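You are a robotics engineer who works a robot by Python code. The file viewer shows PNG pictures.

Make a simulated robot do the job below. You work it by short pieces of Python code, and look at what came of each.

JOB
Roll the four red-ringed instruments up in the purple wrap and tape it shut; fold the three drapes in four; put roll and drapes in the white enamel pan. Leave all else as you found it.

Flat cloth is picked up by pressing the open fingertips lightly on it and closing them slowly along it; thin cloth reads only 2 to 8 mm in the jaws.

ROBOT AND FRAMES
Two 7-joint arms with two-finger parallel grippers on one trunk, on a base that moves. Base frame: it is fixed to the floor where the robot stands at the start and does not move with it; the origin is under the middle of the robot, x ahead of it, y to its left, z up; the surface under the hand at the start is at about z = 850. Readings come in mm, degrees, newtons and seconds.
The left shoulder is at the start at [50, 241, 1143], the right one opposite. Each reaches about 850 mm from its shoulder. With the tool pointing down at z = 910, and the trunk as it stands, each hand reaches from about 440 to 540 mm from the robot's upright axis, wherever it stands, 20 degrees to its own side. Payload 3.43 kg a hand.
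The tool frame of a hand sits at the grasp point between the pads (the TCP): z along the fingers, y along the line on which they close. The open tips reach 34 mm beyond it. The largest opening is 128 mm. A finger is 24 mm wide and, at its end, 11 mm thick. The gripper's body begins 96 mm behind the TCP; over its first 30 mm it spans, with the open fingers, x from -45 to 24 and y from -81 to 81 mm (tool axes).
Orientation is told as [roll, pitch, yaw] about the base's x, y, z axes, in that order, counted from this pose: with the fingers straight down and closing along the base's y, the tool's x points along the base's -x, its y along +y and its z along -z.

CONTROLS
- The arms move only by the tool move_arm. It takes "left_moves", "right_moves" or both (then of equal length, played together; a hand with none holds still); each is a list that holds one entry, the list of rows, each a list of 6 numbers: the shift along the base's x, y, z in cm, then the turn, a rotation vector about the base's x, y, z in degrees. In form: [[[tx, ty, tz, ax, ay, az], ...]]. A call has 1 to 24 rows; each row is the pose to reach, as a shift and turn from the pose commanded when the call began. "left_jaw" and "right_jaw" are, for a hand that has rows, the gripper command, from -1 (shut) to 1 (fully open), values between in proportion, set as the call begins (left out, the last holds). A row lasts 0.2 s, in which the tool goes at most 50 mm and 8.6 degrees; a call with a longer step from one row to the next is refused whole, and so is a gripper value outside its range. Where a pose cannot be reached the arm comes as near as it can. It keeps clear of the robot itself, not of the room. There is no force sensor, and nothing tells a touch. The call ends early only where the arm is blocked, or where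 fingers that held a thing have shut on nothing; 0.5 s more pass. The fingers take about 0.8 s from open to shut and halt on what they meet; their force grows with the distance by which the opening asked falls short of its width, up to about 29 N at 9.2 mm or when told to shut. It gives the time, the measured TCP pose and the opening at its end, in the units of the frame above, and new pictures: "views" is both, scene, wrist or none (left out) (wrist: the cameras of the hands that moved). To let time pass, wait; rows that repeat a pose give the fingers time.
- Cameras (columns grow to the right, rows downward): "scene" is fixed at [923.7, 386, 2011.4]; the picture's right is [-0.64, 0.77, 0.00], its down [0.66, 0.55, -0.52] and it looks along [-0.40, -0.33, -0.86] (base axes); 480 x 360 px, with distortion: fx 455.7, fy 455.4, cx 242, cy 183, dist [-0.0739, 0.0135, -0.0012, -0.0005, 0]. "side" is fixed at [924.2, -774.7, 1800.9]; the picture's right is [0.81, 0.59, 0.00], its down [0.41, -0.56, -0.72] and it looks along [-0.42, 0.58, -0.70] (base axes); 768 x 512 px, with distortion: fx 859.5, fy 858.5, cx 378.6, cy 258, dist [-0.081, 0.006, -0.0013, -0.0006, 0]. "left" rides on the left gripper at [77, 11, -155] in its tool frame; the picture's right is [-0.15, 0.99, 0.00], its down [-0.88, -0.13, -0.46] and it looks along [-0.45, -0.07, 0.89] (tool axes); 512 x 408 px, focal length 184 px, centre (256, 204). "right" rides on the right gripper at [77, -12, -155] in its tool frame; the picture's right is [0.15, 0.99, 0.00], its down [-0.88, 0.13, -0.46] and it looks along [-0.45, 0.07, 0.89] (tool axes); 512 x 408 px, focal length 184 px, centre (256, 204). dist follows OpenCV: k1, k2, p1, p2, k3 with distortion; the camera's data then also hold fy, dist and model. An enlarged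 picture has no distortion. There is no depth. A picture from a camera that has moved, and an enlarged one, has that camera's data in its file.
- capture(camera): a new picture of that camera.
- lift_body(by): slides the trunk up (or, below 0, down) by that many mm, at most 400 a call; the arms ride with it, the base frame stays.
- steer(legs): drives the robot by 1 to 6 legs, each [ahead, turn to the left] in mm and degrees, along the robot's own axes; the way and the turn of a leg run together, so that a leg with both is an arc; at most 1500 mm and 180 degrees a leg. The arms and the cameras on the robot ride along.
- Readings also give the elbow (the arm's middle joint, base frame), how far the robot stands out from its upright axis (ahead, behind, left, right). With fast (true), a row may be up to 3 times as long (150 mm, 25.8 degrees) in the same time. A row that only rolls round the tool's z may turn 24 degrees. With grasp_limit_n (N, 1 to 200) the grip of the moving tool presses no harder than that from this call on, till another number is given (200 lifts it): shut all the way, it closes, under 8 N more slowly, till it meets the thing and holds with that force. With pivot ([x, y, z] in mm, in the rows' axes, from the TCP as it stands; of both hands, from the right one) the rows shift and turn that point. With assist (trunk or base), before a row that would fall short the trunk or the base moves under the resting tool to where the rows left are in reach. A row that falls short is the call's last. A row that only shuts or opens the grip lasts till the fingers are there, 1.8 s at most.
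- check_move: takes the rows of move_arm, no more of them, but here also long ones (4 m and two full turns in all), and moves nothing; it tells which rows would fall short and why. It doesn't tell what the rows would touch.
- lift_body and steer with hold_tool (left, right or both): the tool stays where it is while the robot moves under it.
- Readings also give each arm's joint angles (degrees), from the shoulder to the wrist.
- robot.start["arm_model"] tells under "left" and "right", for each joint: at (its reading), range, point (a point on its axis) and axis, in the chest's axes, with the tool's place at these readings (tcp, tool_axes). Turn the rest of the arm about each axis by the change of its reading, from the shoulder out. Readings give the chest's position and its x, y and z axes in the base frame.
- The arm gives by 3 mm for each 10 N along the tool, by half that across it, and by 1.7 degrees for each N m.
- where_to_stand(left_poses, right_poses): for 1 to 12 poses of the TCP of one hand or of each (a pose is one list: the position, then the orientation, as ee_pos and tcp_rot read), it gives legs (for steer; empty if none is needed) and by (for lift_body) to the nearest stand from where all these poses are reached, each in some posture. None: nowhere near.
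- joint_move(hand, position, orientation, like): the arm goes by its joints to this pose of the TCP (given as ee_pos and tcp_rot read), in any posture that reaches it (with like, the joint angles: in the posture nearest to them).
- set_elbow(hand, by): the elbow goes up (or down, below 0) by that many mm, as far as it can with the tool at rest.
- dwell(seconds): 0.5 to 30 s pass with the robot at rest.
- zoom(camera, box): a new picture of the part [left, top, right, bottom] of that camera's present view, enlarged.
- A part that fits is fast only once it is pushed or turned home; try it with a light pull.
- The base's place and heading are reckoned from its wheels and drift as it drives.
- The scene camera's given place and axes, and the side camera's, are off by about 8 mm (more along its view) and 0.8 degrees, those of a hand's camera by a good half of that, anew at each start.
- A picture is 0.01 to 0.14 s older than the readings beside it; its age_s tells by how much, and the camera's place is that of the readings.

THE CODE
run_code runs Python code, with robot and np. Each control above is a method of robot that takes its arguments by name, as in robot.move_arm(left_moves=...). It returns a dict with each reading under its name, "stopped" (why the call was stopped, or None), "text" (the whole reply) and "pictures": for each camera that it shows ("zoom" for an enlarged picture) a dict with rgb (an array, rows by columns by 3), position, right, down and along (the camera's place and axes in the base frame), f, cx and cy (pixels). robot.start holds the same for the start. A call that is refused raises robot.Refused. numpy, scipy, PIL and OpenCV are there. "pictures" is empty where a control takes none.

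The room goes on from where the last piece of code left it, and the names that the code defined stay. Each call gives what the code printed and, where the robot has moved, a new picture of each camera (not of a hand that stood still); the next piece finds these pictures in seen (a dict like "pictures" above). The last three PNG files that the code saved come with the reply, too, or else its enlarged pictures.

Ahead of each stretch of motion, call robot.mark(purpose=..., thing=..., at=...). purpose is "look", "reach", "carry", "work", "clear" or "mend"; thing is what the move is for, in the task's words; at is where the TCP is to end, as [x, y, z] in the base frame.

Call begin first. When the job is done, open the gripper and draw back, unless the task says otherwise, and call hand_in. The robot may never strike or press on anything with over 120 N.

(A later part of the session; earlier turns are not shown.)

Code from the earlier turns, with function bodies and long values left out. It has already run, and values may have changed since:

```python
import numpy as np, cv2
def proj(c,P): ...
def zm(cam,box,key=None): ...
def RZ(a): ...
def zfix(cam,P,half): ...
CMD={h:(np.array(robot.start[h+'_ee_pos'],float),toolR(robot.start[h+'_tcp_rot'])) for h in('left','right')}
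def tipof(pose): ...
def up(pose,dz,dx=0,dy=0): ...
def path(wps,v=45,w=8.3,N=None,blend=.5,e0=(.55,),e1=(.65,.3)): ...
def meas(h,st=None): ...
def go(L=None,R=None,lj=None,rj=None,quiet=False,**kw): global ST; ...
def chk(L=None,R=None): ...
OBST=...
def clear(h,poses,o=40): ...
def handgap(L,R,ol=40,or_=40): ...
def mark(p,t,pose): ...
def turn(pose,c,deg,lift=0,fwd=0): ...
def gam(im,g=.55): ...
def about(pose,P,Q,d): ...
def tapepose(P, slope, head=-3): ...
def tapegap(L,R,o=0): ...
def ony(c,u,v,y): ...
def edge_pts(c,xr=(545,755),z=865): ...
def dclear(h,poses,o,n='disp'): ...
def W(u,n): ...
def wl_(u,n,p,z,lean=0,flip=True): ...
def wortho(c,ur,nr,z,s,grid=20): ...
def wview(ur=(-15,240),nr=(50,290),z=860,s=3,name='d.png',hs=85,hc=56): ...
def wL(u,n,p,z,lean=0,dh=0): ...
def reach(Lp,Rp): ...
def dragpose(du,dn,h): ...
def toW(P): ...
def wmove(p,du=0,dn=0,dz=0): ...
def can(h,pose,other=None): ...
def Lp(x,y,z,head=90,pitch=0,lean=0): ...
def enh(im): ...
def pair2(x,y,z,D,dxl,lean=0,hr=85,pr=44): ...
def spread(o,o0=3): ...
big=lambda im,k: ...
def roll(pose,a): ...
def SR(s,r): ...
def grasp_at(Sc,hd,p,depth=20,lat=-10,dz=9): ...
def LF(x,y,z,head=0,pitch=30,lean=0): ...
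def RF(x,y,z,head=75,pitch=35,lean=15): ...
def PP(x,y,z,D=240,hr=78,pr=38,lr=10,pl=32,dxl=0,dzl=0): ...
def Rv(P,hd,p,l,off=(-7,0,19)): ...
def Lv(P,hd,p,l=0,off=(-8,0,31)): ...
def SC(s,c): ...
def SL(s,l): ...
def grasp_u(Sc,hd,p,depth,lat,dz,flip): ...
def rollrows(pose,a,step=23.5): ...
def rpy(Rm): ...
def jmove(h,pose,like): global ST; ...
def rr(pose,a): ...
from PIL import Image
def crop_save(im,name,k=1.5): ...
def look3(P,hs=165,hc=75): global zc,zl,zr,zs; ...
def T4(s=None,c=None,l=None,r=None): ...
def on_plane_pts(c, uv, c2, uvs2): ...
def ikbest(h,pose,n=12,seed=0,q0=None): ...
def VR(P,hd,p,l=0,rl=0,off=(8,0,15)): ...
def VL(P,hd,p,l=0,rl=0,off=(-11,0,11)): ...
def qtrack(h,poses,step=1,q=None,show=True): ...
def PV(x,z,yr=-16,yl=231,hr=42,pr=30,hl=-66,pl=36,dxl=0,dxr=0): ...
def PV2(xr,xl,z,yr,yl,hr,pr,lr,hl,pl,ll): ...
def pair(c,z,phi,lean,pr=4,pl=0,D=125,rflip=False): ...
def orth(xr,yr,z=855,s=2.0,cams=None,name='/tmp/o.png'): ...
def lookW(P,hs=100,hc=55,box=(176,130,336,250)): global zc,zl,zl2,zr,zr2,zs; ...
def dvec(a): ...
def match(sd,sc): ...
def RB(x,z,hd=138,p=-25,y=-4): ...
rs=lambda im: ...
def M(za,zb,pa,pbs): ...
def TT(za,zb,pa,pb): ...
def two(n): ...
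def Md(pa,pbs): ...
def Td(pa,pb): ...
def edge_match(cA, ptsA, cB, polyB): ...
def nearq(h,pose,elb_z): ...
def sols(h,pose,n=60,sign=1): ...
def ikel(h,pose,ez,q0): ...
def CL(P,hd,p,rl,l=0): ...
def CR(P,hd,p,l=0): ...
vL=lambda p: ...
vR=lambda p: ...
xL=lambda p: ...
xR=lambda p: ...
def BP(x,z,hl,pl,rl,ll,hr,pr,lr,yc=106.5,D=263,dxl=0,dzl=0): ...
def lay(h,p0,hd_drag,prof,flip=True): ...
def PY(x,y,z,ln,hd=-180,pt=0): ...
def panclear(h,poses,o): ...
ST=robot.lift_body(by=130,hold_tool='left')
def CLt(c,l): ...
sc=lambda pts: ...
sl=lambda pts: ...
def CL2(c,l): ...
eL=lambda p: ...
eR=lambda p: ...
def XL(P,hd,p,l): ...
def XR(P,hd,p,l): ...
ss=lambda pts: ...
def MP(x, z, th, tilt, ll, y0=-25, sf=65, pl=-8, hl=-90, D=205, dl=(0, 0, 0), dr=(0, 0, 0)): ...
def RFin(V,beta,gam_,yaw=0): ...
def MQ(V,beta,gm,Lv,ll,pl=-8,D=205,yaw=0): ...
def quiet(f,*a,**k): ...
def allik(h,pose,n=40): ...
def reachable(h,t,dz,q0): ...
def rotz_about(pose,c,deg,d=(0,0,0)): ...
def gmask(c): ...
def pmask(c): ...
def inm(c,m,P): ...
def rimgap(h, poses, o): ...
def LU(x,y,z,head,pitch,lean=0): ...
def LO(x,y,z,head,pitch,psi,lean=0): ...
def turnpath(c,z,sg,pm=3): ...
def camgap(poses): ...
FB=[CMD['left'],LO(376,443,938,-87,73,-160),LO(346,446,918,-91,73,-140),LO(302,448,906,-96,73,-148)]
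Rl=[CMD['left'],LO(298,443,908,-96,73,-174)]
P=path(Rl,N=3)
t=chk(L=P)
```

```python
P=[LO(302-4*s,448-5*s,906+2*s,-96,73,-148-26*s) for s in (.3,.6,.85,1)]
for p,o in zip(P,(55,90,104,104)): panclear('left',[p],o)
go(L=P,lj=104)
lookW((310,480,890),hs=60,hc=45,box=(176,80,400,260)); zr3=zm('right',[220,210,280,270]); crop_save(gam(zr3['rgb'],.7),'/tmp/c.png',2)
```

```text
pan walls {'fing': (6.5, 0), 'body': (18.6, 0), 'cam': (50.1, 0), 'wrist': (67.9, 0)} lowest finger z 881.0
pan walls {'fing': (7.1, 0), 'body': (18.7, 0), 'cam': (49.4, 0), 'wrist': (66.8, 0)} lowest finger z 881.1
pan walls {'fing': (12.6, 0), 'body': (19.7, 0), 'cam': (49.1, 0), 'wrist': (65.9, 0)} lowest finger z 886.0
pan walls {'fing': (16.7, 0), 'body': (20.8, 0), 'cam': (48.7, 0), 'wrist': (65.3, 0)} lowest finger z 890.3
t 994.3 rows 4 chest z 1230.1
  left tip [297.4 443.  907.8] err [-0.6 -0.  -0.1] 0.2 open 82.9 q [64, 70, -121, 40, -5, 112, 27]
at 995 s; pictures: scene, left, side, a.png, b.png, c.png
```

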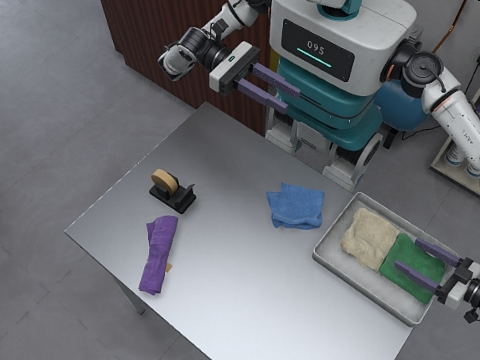

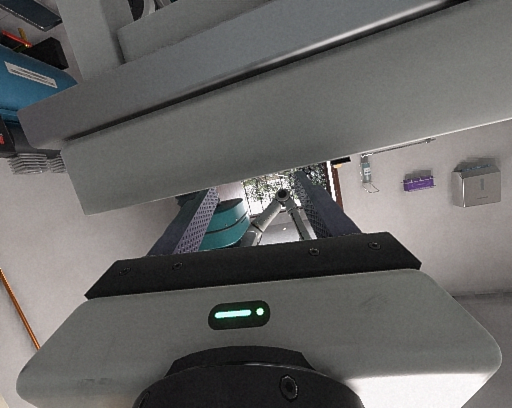

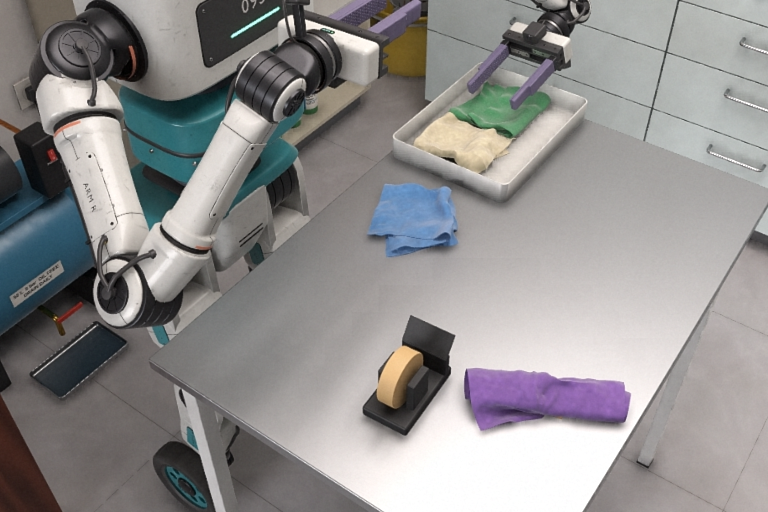

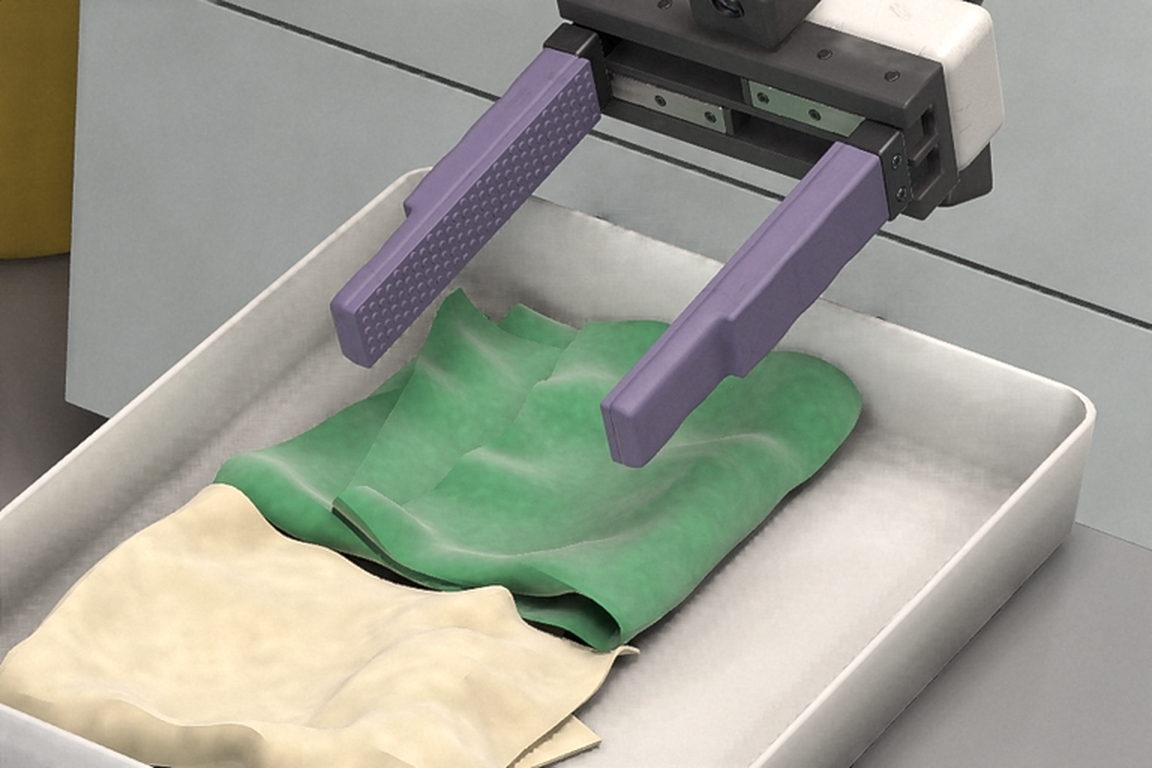

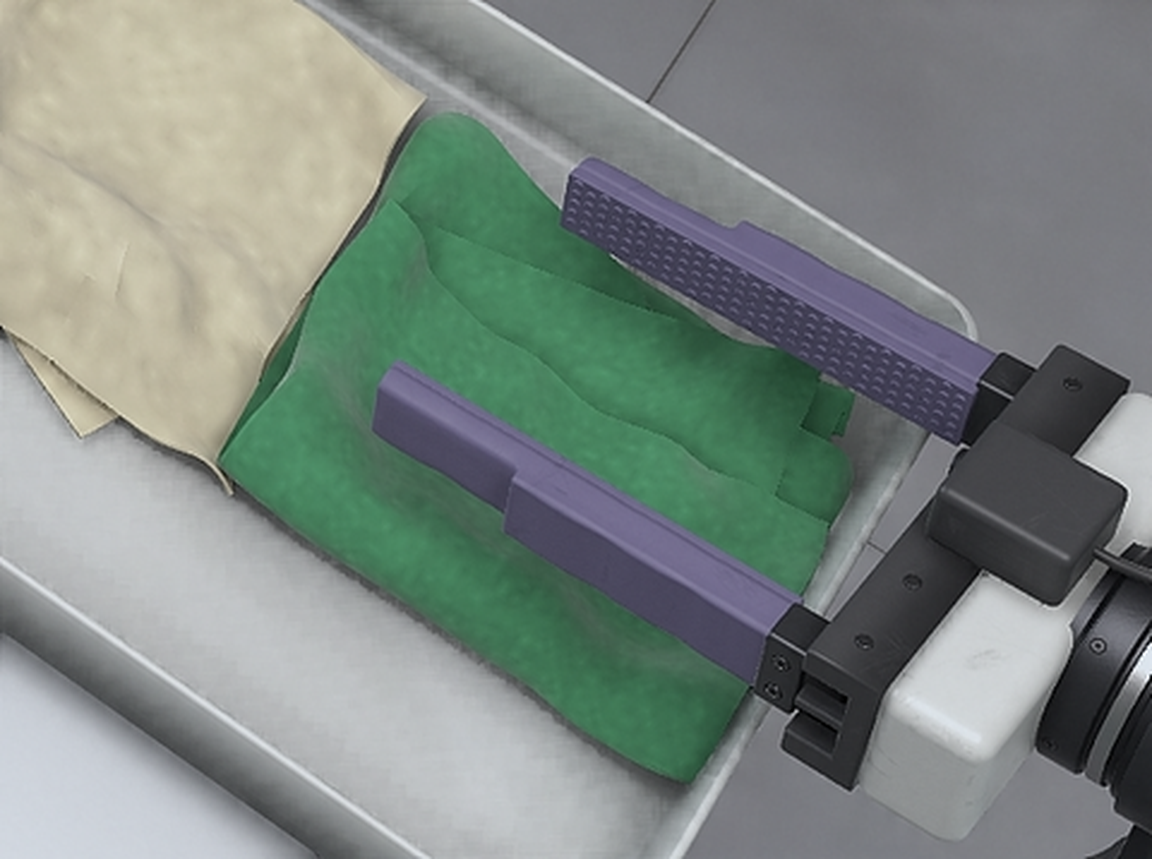

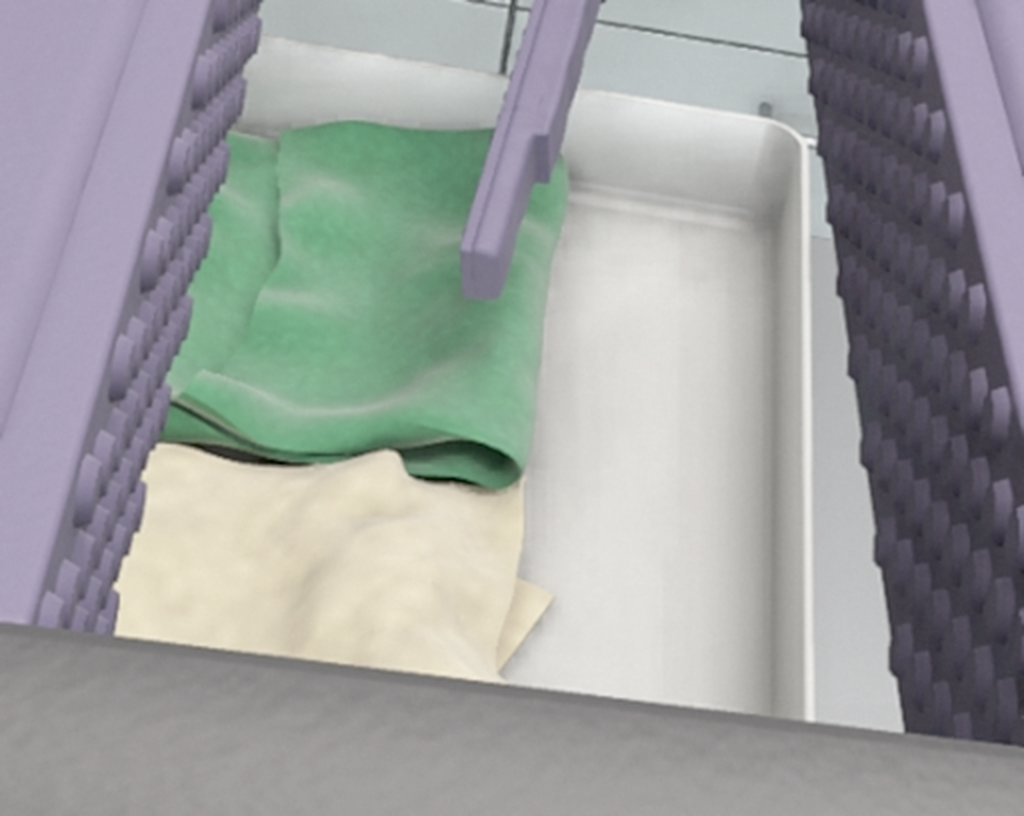

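```python
print('A top',T4(s=(462,290),c=(790,347)))
print('A bot',T4(s=(519,305),c=(845,437)))
print('B top',T4(s=(583,324),c=(830,522)))
print('loop open',T4(s=(835,368),c=(700,740)), 'loop fold',T4(s=(600,605),c=(235,440)))
zs=zfix('side',(340,120,860),50); zc=zfix('scene',(340,120,860),42)
crop_save(gam(zs['rgb'],.9),'/tmp/a.png',1.5); crop_save(gam(zc['rgb'],.7),'/tmp/b.png',2.4)
orth((220,460),(0,250),z=858,s=2.8,name='/tmp/c.png')
```

```text
A top (array([246.7, 519.1, 882.7]), array([1.7, 1.7]))
A bot (array([252.9, 545.6, 866.2]), array([2.3, 2.3]))
B top (array([273.5, 554.2, 860.8]), array([0.2, 0.2]))
loop open (array([362.1, 551.2, 879.1]), array([0.8, 0.8])) loop fold (array([362.1, 408.9, 873.5]), array([1.6, 1.6]))
at 995 s; pictures: a.png, b.png, c.png
```

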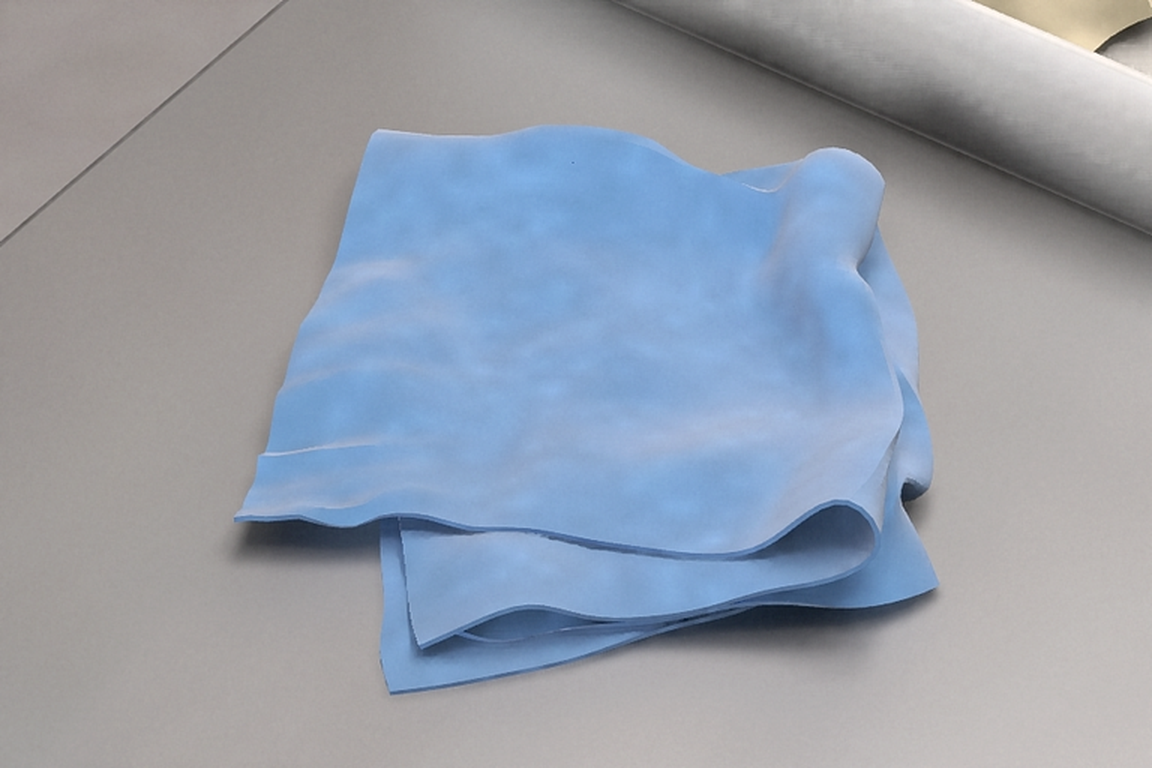

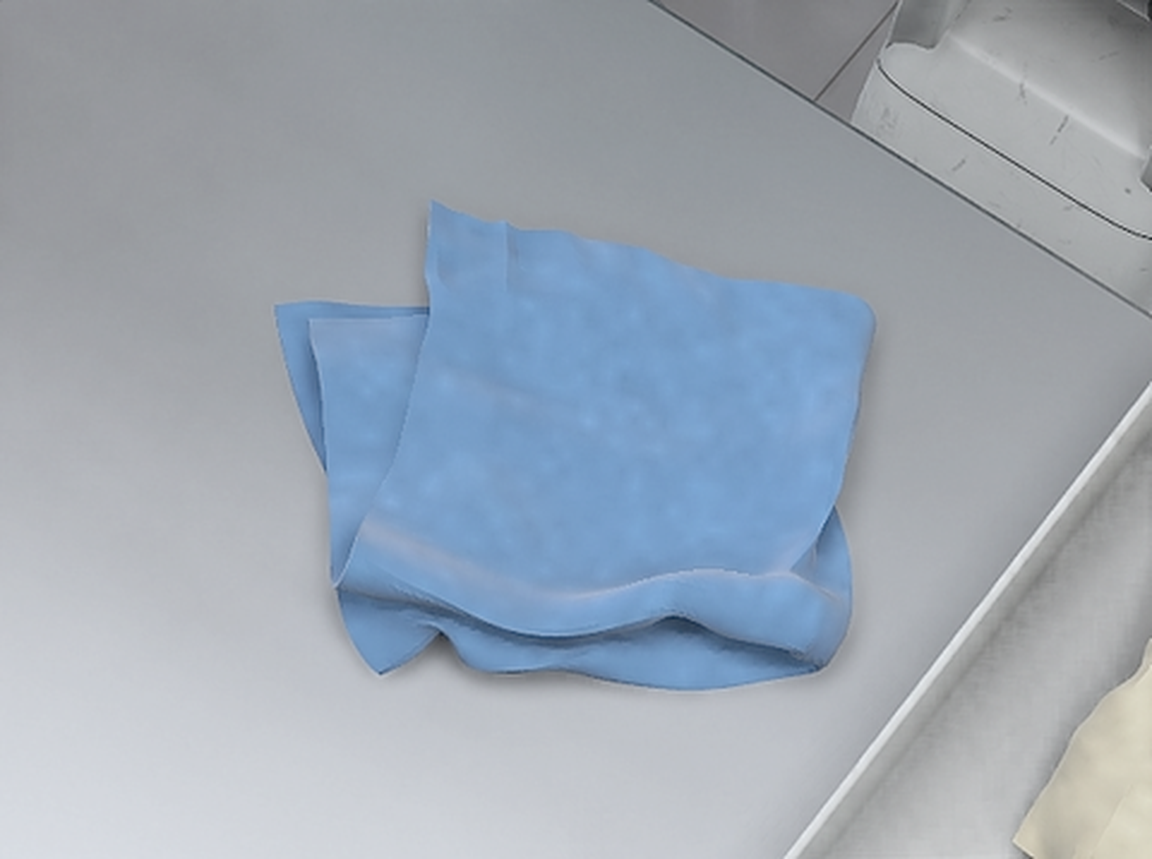

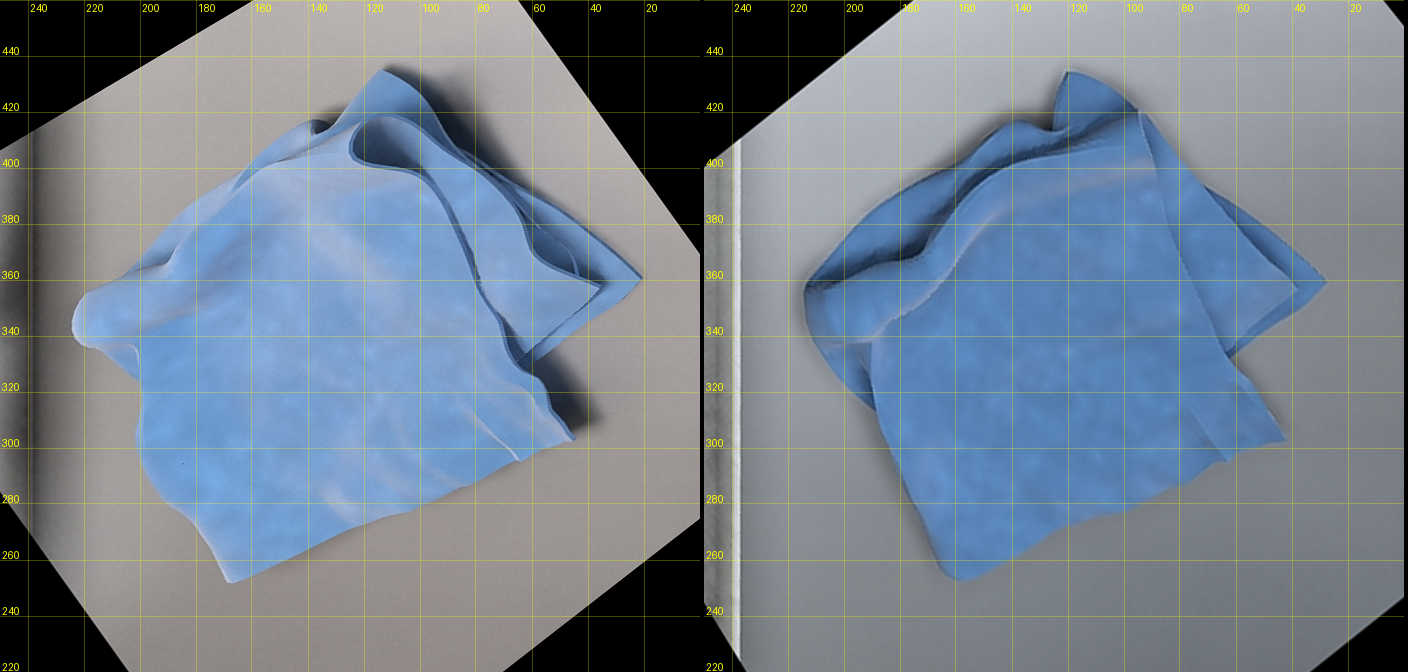

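```python
print(OBST)
pc=np.array([326.,147.]); hb=32
Lpre=LF(pc[0],pc[1],900,hb,0)
WL=[CMD['left'],LU(305,452,975,-98,68),LU(318,400,1030,-115,42),LU(324,230,990,-140,10),Lpre]
Rpre=RF(655,-80,985,27,52,0)
WR=[CMD['right'],RF(450,-20,1220,65,75,0),Rpre]
PL=path(WL); PR=path(WR); print(len(PL),len(PR))
PR=PR+[PR[-1]]*(len(PL)-len(PR)) if len(PR)<len(PL) else PR
chk(PL,PR); handgap(PL,PR,104,60); clear('left',PL,104); clear('right',PR,60); panclear('left',PL,104); print(camgap(PL)[:8])
qtrack('left',PL,3); qtrack('right',PR,3)
```

```text
{'disp': ((495, 572), (-242, -115), (850, 950)), 'pan': ((205, 442), (238, 566), (850, 902)), 'blue': ((250, 432), (25, 220), (850, 878))}
14 12
chk 14 every row is in reach
handgap (np.float64(197.2), 13, 'body', 'body')
left clear {'fing-pan': (13.7, 0), 'fing-blue': (22.0, 13)}
right clear {}
pan walls {'fing': (23.8, 12), 'body': (47.1, 0), 'cam': (59.9, 0), 'wrist': (81.9, 0)} lowest finger z 900.0
[63.7, 85.8, 109.8, 137.1, 166.7, 192.2, 213.7, 241.5]
   [72, 74, -121, 46, -10, 110, 34] 0.0 0.0 [145.0, 534.0, 1187.0]
   [102, 86, -114, 76, -40, 104, 62] 0.0 0.0 [91.0, 549.0, 1230.0]
   [110, 84, -109, 103, -56, 97, 78] 0.0 0.0 [101.0, 547.0, 1241.0]
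   [110, 67, -109, 125, -71, 83, 97] 0.0 0.0 [181.0, 520.0, 1270.0]
   [102, 44, -114, 130, -92, 72, 117] 0.0 0.0 [284.0, 442.0, 1270.0]
   [101, 41, -114, 129, -95, 72, 120] 0.0 0.0 [294.0, 430.0, 1267.0]
   [49, 30, -26, 125, -79, 58, -15] 0.0 0.0 [269.0, -389.0, 1065.0]
   [47, 43, -25, 129, -96, 57, -1] 0.0 0.0 [233.0, -445.0, 1083.0]
   [45, 41, -34, 122, -119, 59, 11] 0.0 0.0 [232.0, -436.0, 1071.0]
   [46, 32, -42, 106, -139, 63, 19] 0.0 0.0 [254.0, -393.0, 1051.0]
   [47, 28, -44, 99, -145, 64, 21] 0.0 0.0 [264.0, -374.0, 1047.0]
   [47, 28, -44, 99, -145, 64, 21] 0.0 0.0 [264.0, -374.0, 1047.0]
at 995 s; pictures: scene, side
```

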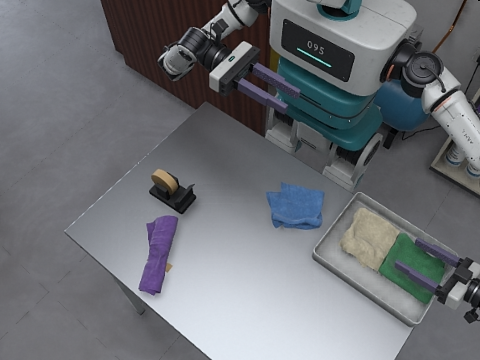

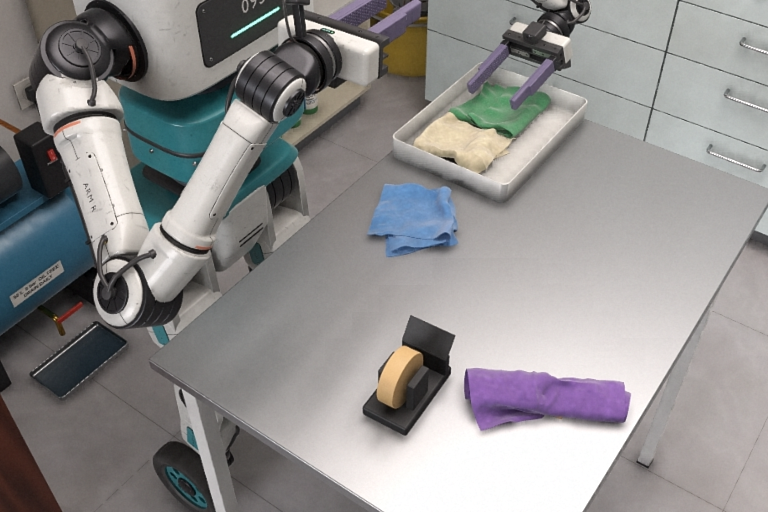

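```python
mark('reach','blue drape',LF(pc[0],pc[1],853,hb,0))
go(PL,PR,lj=72,rj=70)
lookW((330,140,865),hs=55,hc=45,box=(196,120,316,230))
zl3=zm('left',[186,110,326,250]); crop_save(gam(zl3['rgb'],.9),'/tmp/c.png',2)
# draw where the fingertips would land
def feet(pose,o,z):
    out=[]
    for s in(-1,1):
        q=[tipof(pose)+pose[1]@np.array([a,s*b,0]) for a,b in((-12,o/2),(12,o/2),(12,o/2+11),(-12,o/2+11))]
        out.append(np.array([[p[0],p[1],z] for p in q]))
    return out
im=np.array(Image.open('/tmp/a.png')).copy()
for q in feet(Lpre,72,859): cv2.polylines(im,[(proj(zs,q)*1.5).astype(np.int32)],True,(255,0,0),1)
Image.fromarray(im).save('/tmp/a.png')
im=np.array(Image.open('/tmp/c.png')).copy()
for q in feet(Lpre,72,859): cv2.polylines(im,[(proj(zl3,q)*2).astype(np.int32)],True,(255,0,0),1)
Image.fromarray(im).save('/tmp/c.png')
```

```text
t 997.8 rows 14 chest z 1229.4
  left tip [324.9 146.9 899.5] err [-1.1 -0.2 -0.5] 0.2 open 71.4 q [99, 41, -112, 129, -96, 73, 120]
  right tip [654.4 -79.3 985.2] err [-0.6  0.9  0.3] 0.3 open 70.3 q [46, 27, -44, 99, -145, 64, 21]
at 998 s; pictures: scene, right, left, side, b.png, a.png, c.png
```

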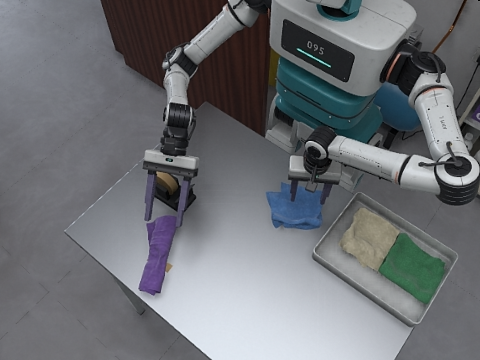

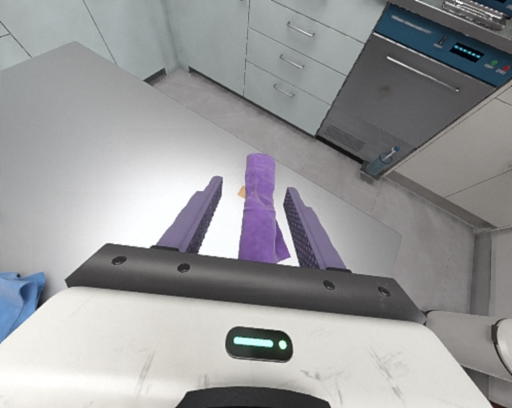

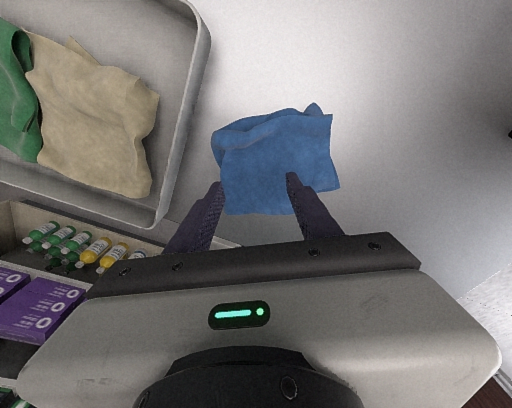

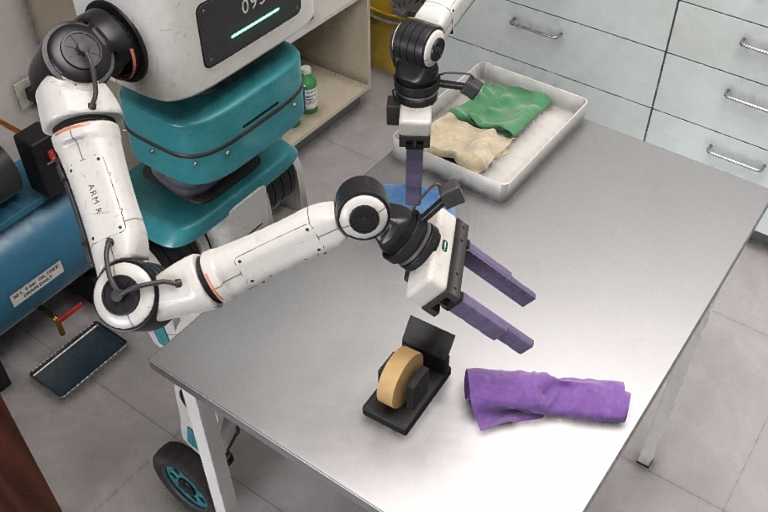

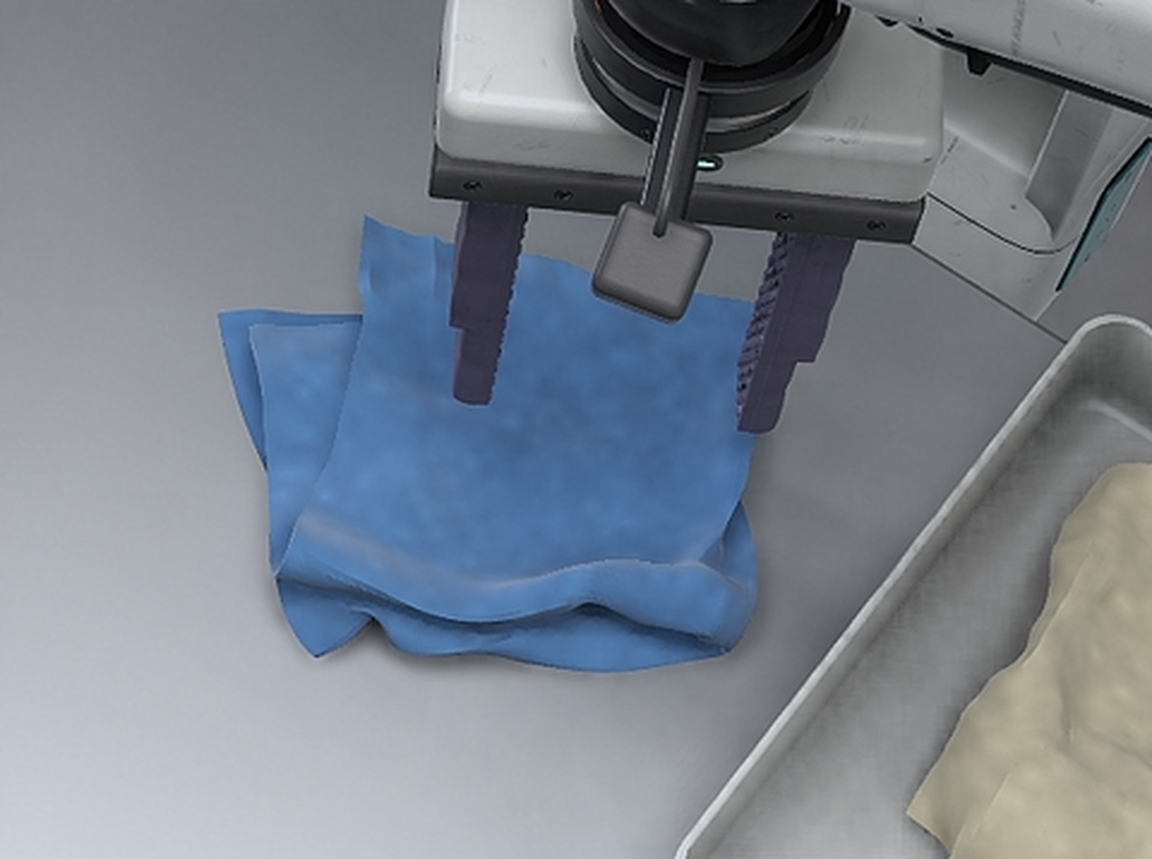

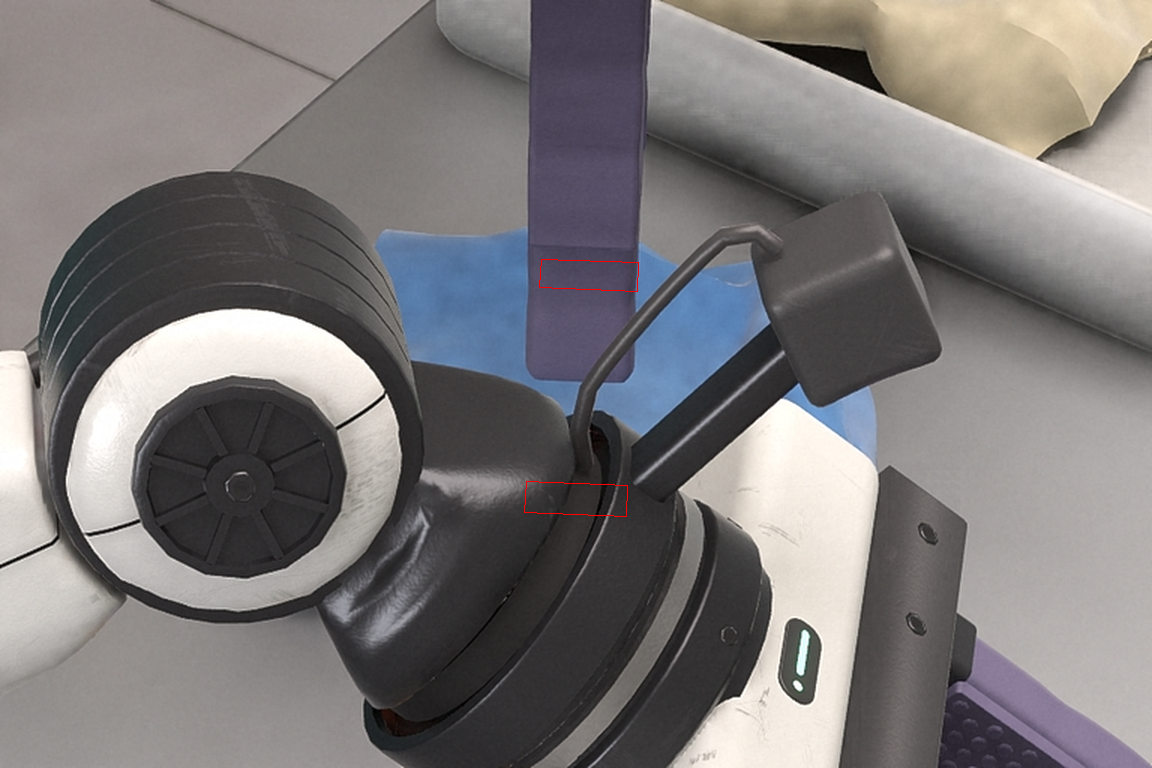

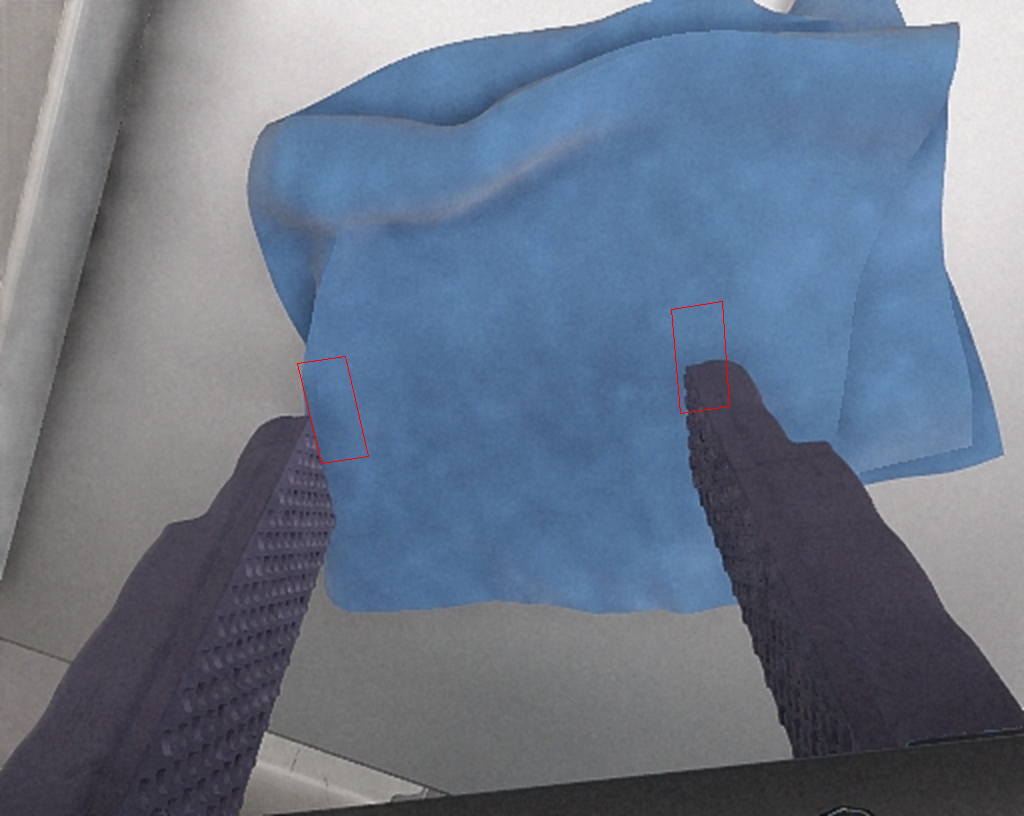

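```python
pc=np.array([328.,143.5]); gb=LF(pc[0],pc[1],853,hb,0)
P=path([CMD['left'],LF(pc[0],pc[1],872,hb,0),gb],v=14)
go(L=P)
mark('work','blue drape',gb)
go(L=[gb],lj=0,grasp_limit_n=7.5)
for i in range(5):
    o=ST['left_opening']
    if o<13: break
    go(L=[gb]*4,quiet=True); print(ST['left_opening'], tipof(meas('left')).round(1))
    if abs(o-ST['left_opening'])<1: break
lookW((330,140,875),hs=55,hc=45,box=(196,120,316,230))
zl3=zm('left',[186,110,326,250]); crop_save(gam(zl3['rgb'],.9),'/tmp/c.png',2)
```

```text
t 999.2 rows 5 chest z 1231.2
  left tip [327.  143.7 854.2] err [-1.   0.1  1.2] 0.1 open 71.4 q [93, 39, -116, 126, -103, 69, 121]
t 1004.3 rows 1 chest z 1231.1
  left tip [327.7 143.3 855.1] err [-0.4 -0.2  2.1] 0.1 open 14.1 q [93, 39, -116, 126, -103, 69, 121]
14.1 [327.7 143.3 855.1]
at 1007 s; pictures: scene, left, side, a.png, b.png, c.png
```

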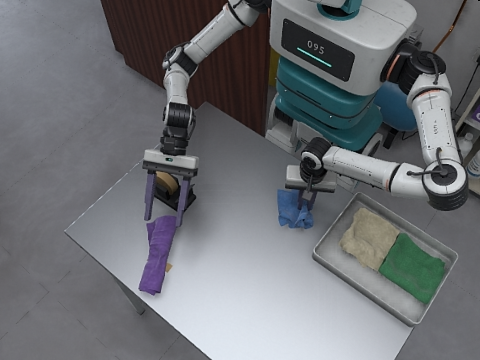

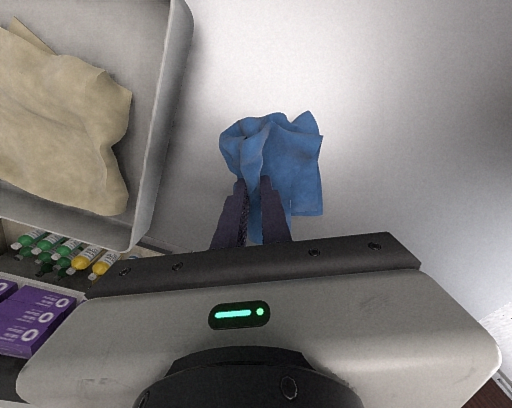

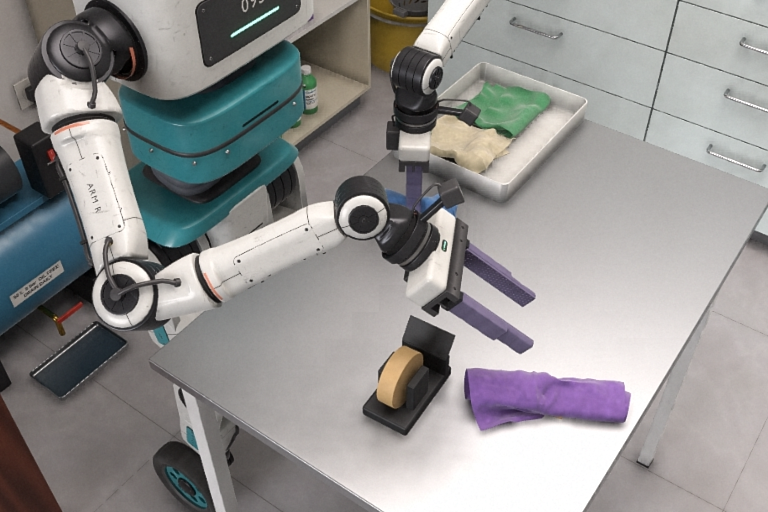

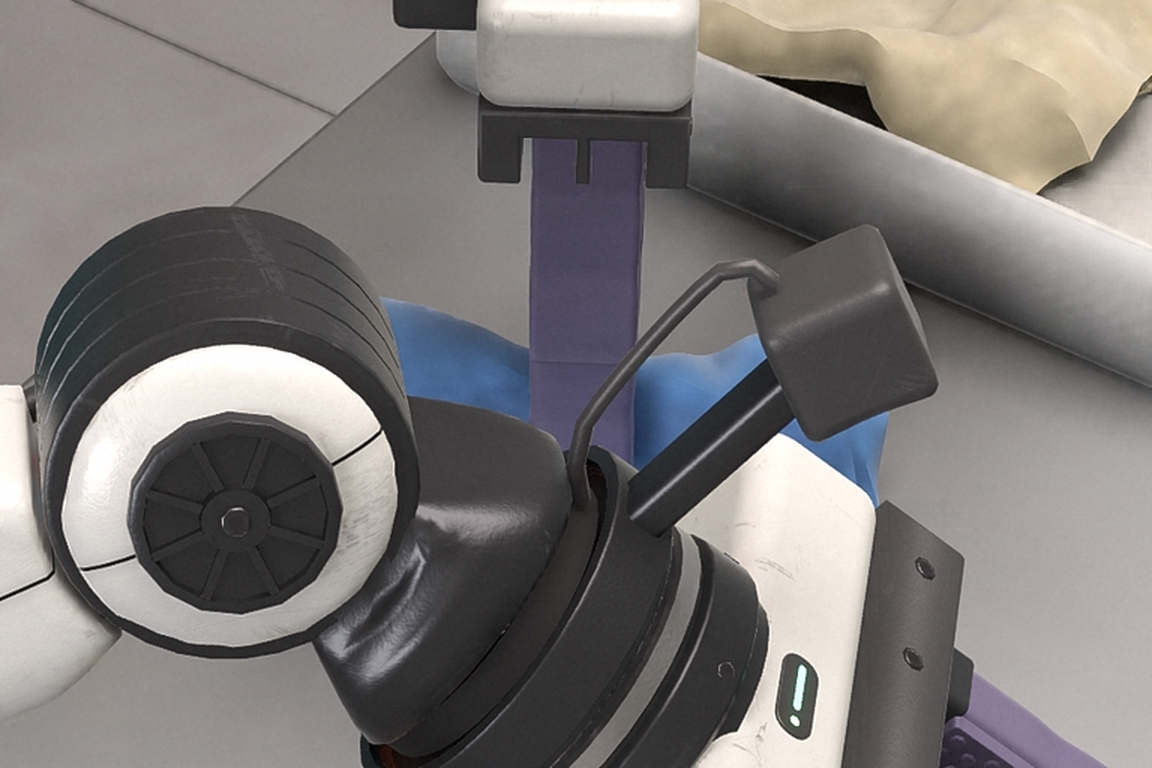

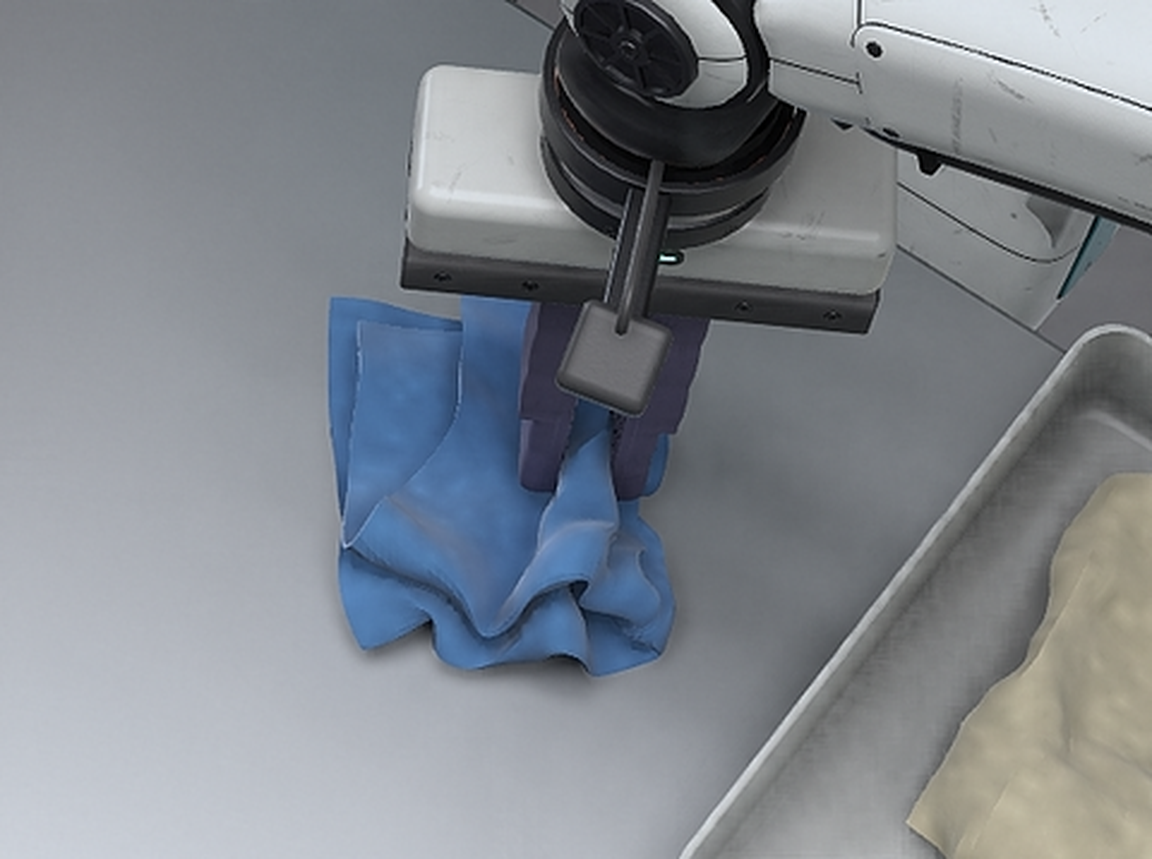

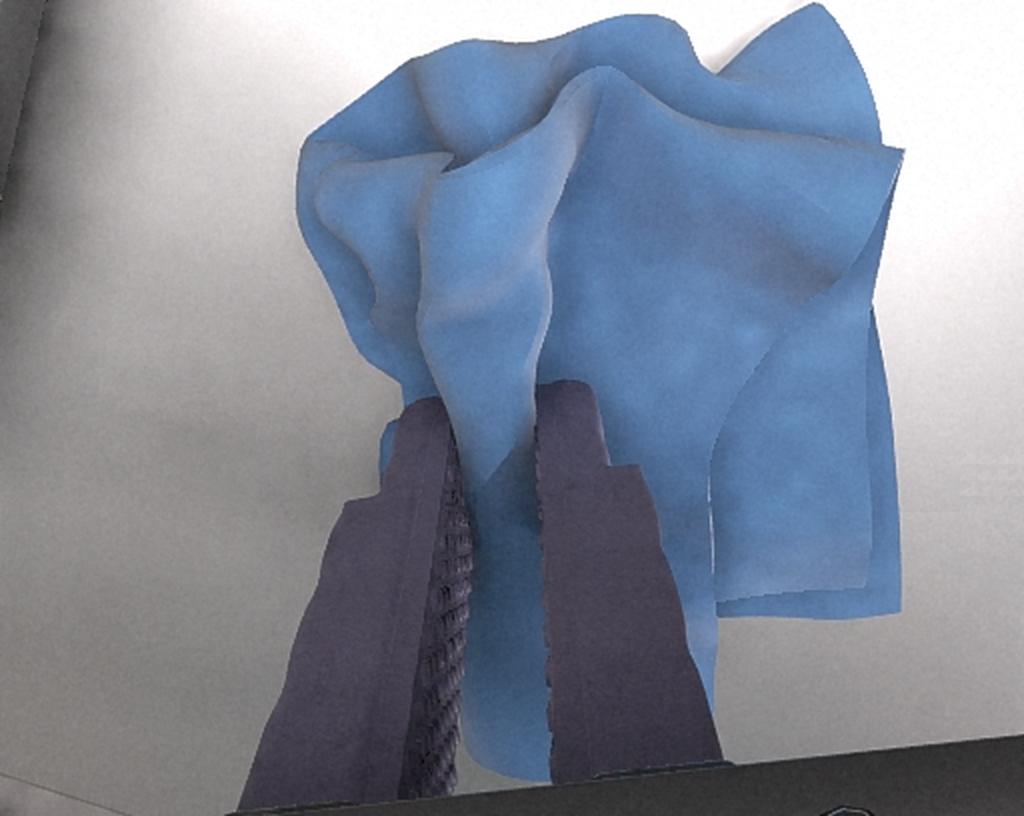

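```python
g1=up(gb,1.5)
go(L=[gb,gb],lj=0,grasp_limit_n=200)
go(L=[g1,g1]); 
lookW((330,140,875),hs=55,hc=45,box=(196,120,316,230))
zl3=zm('left',[206,130,306,240]); crop_save(gam(zl3['rgb'],.9),'/tmp/c.png',2)
```

```text
t 1007.8 rows 2 chest z 1231.1
  left tip [328.4 142.7 855.7] err [ 0.4 -0.6  2.7] 0.3 open 8.1 q [93, 39, -116, 126, -103, 69, 121]
t 1008.3 rows 2 chest z 1231.0
  left tip [328.4 142.8 856.2] err [ 0.4 -0.5  1.7] 0.3 open 7.8 q [93, 39, -116, 126, -103, 69, 120]
at 1013 s; pictures: scene, left, side, a.png, b.png, c.png
```

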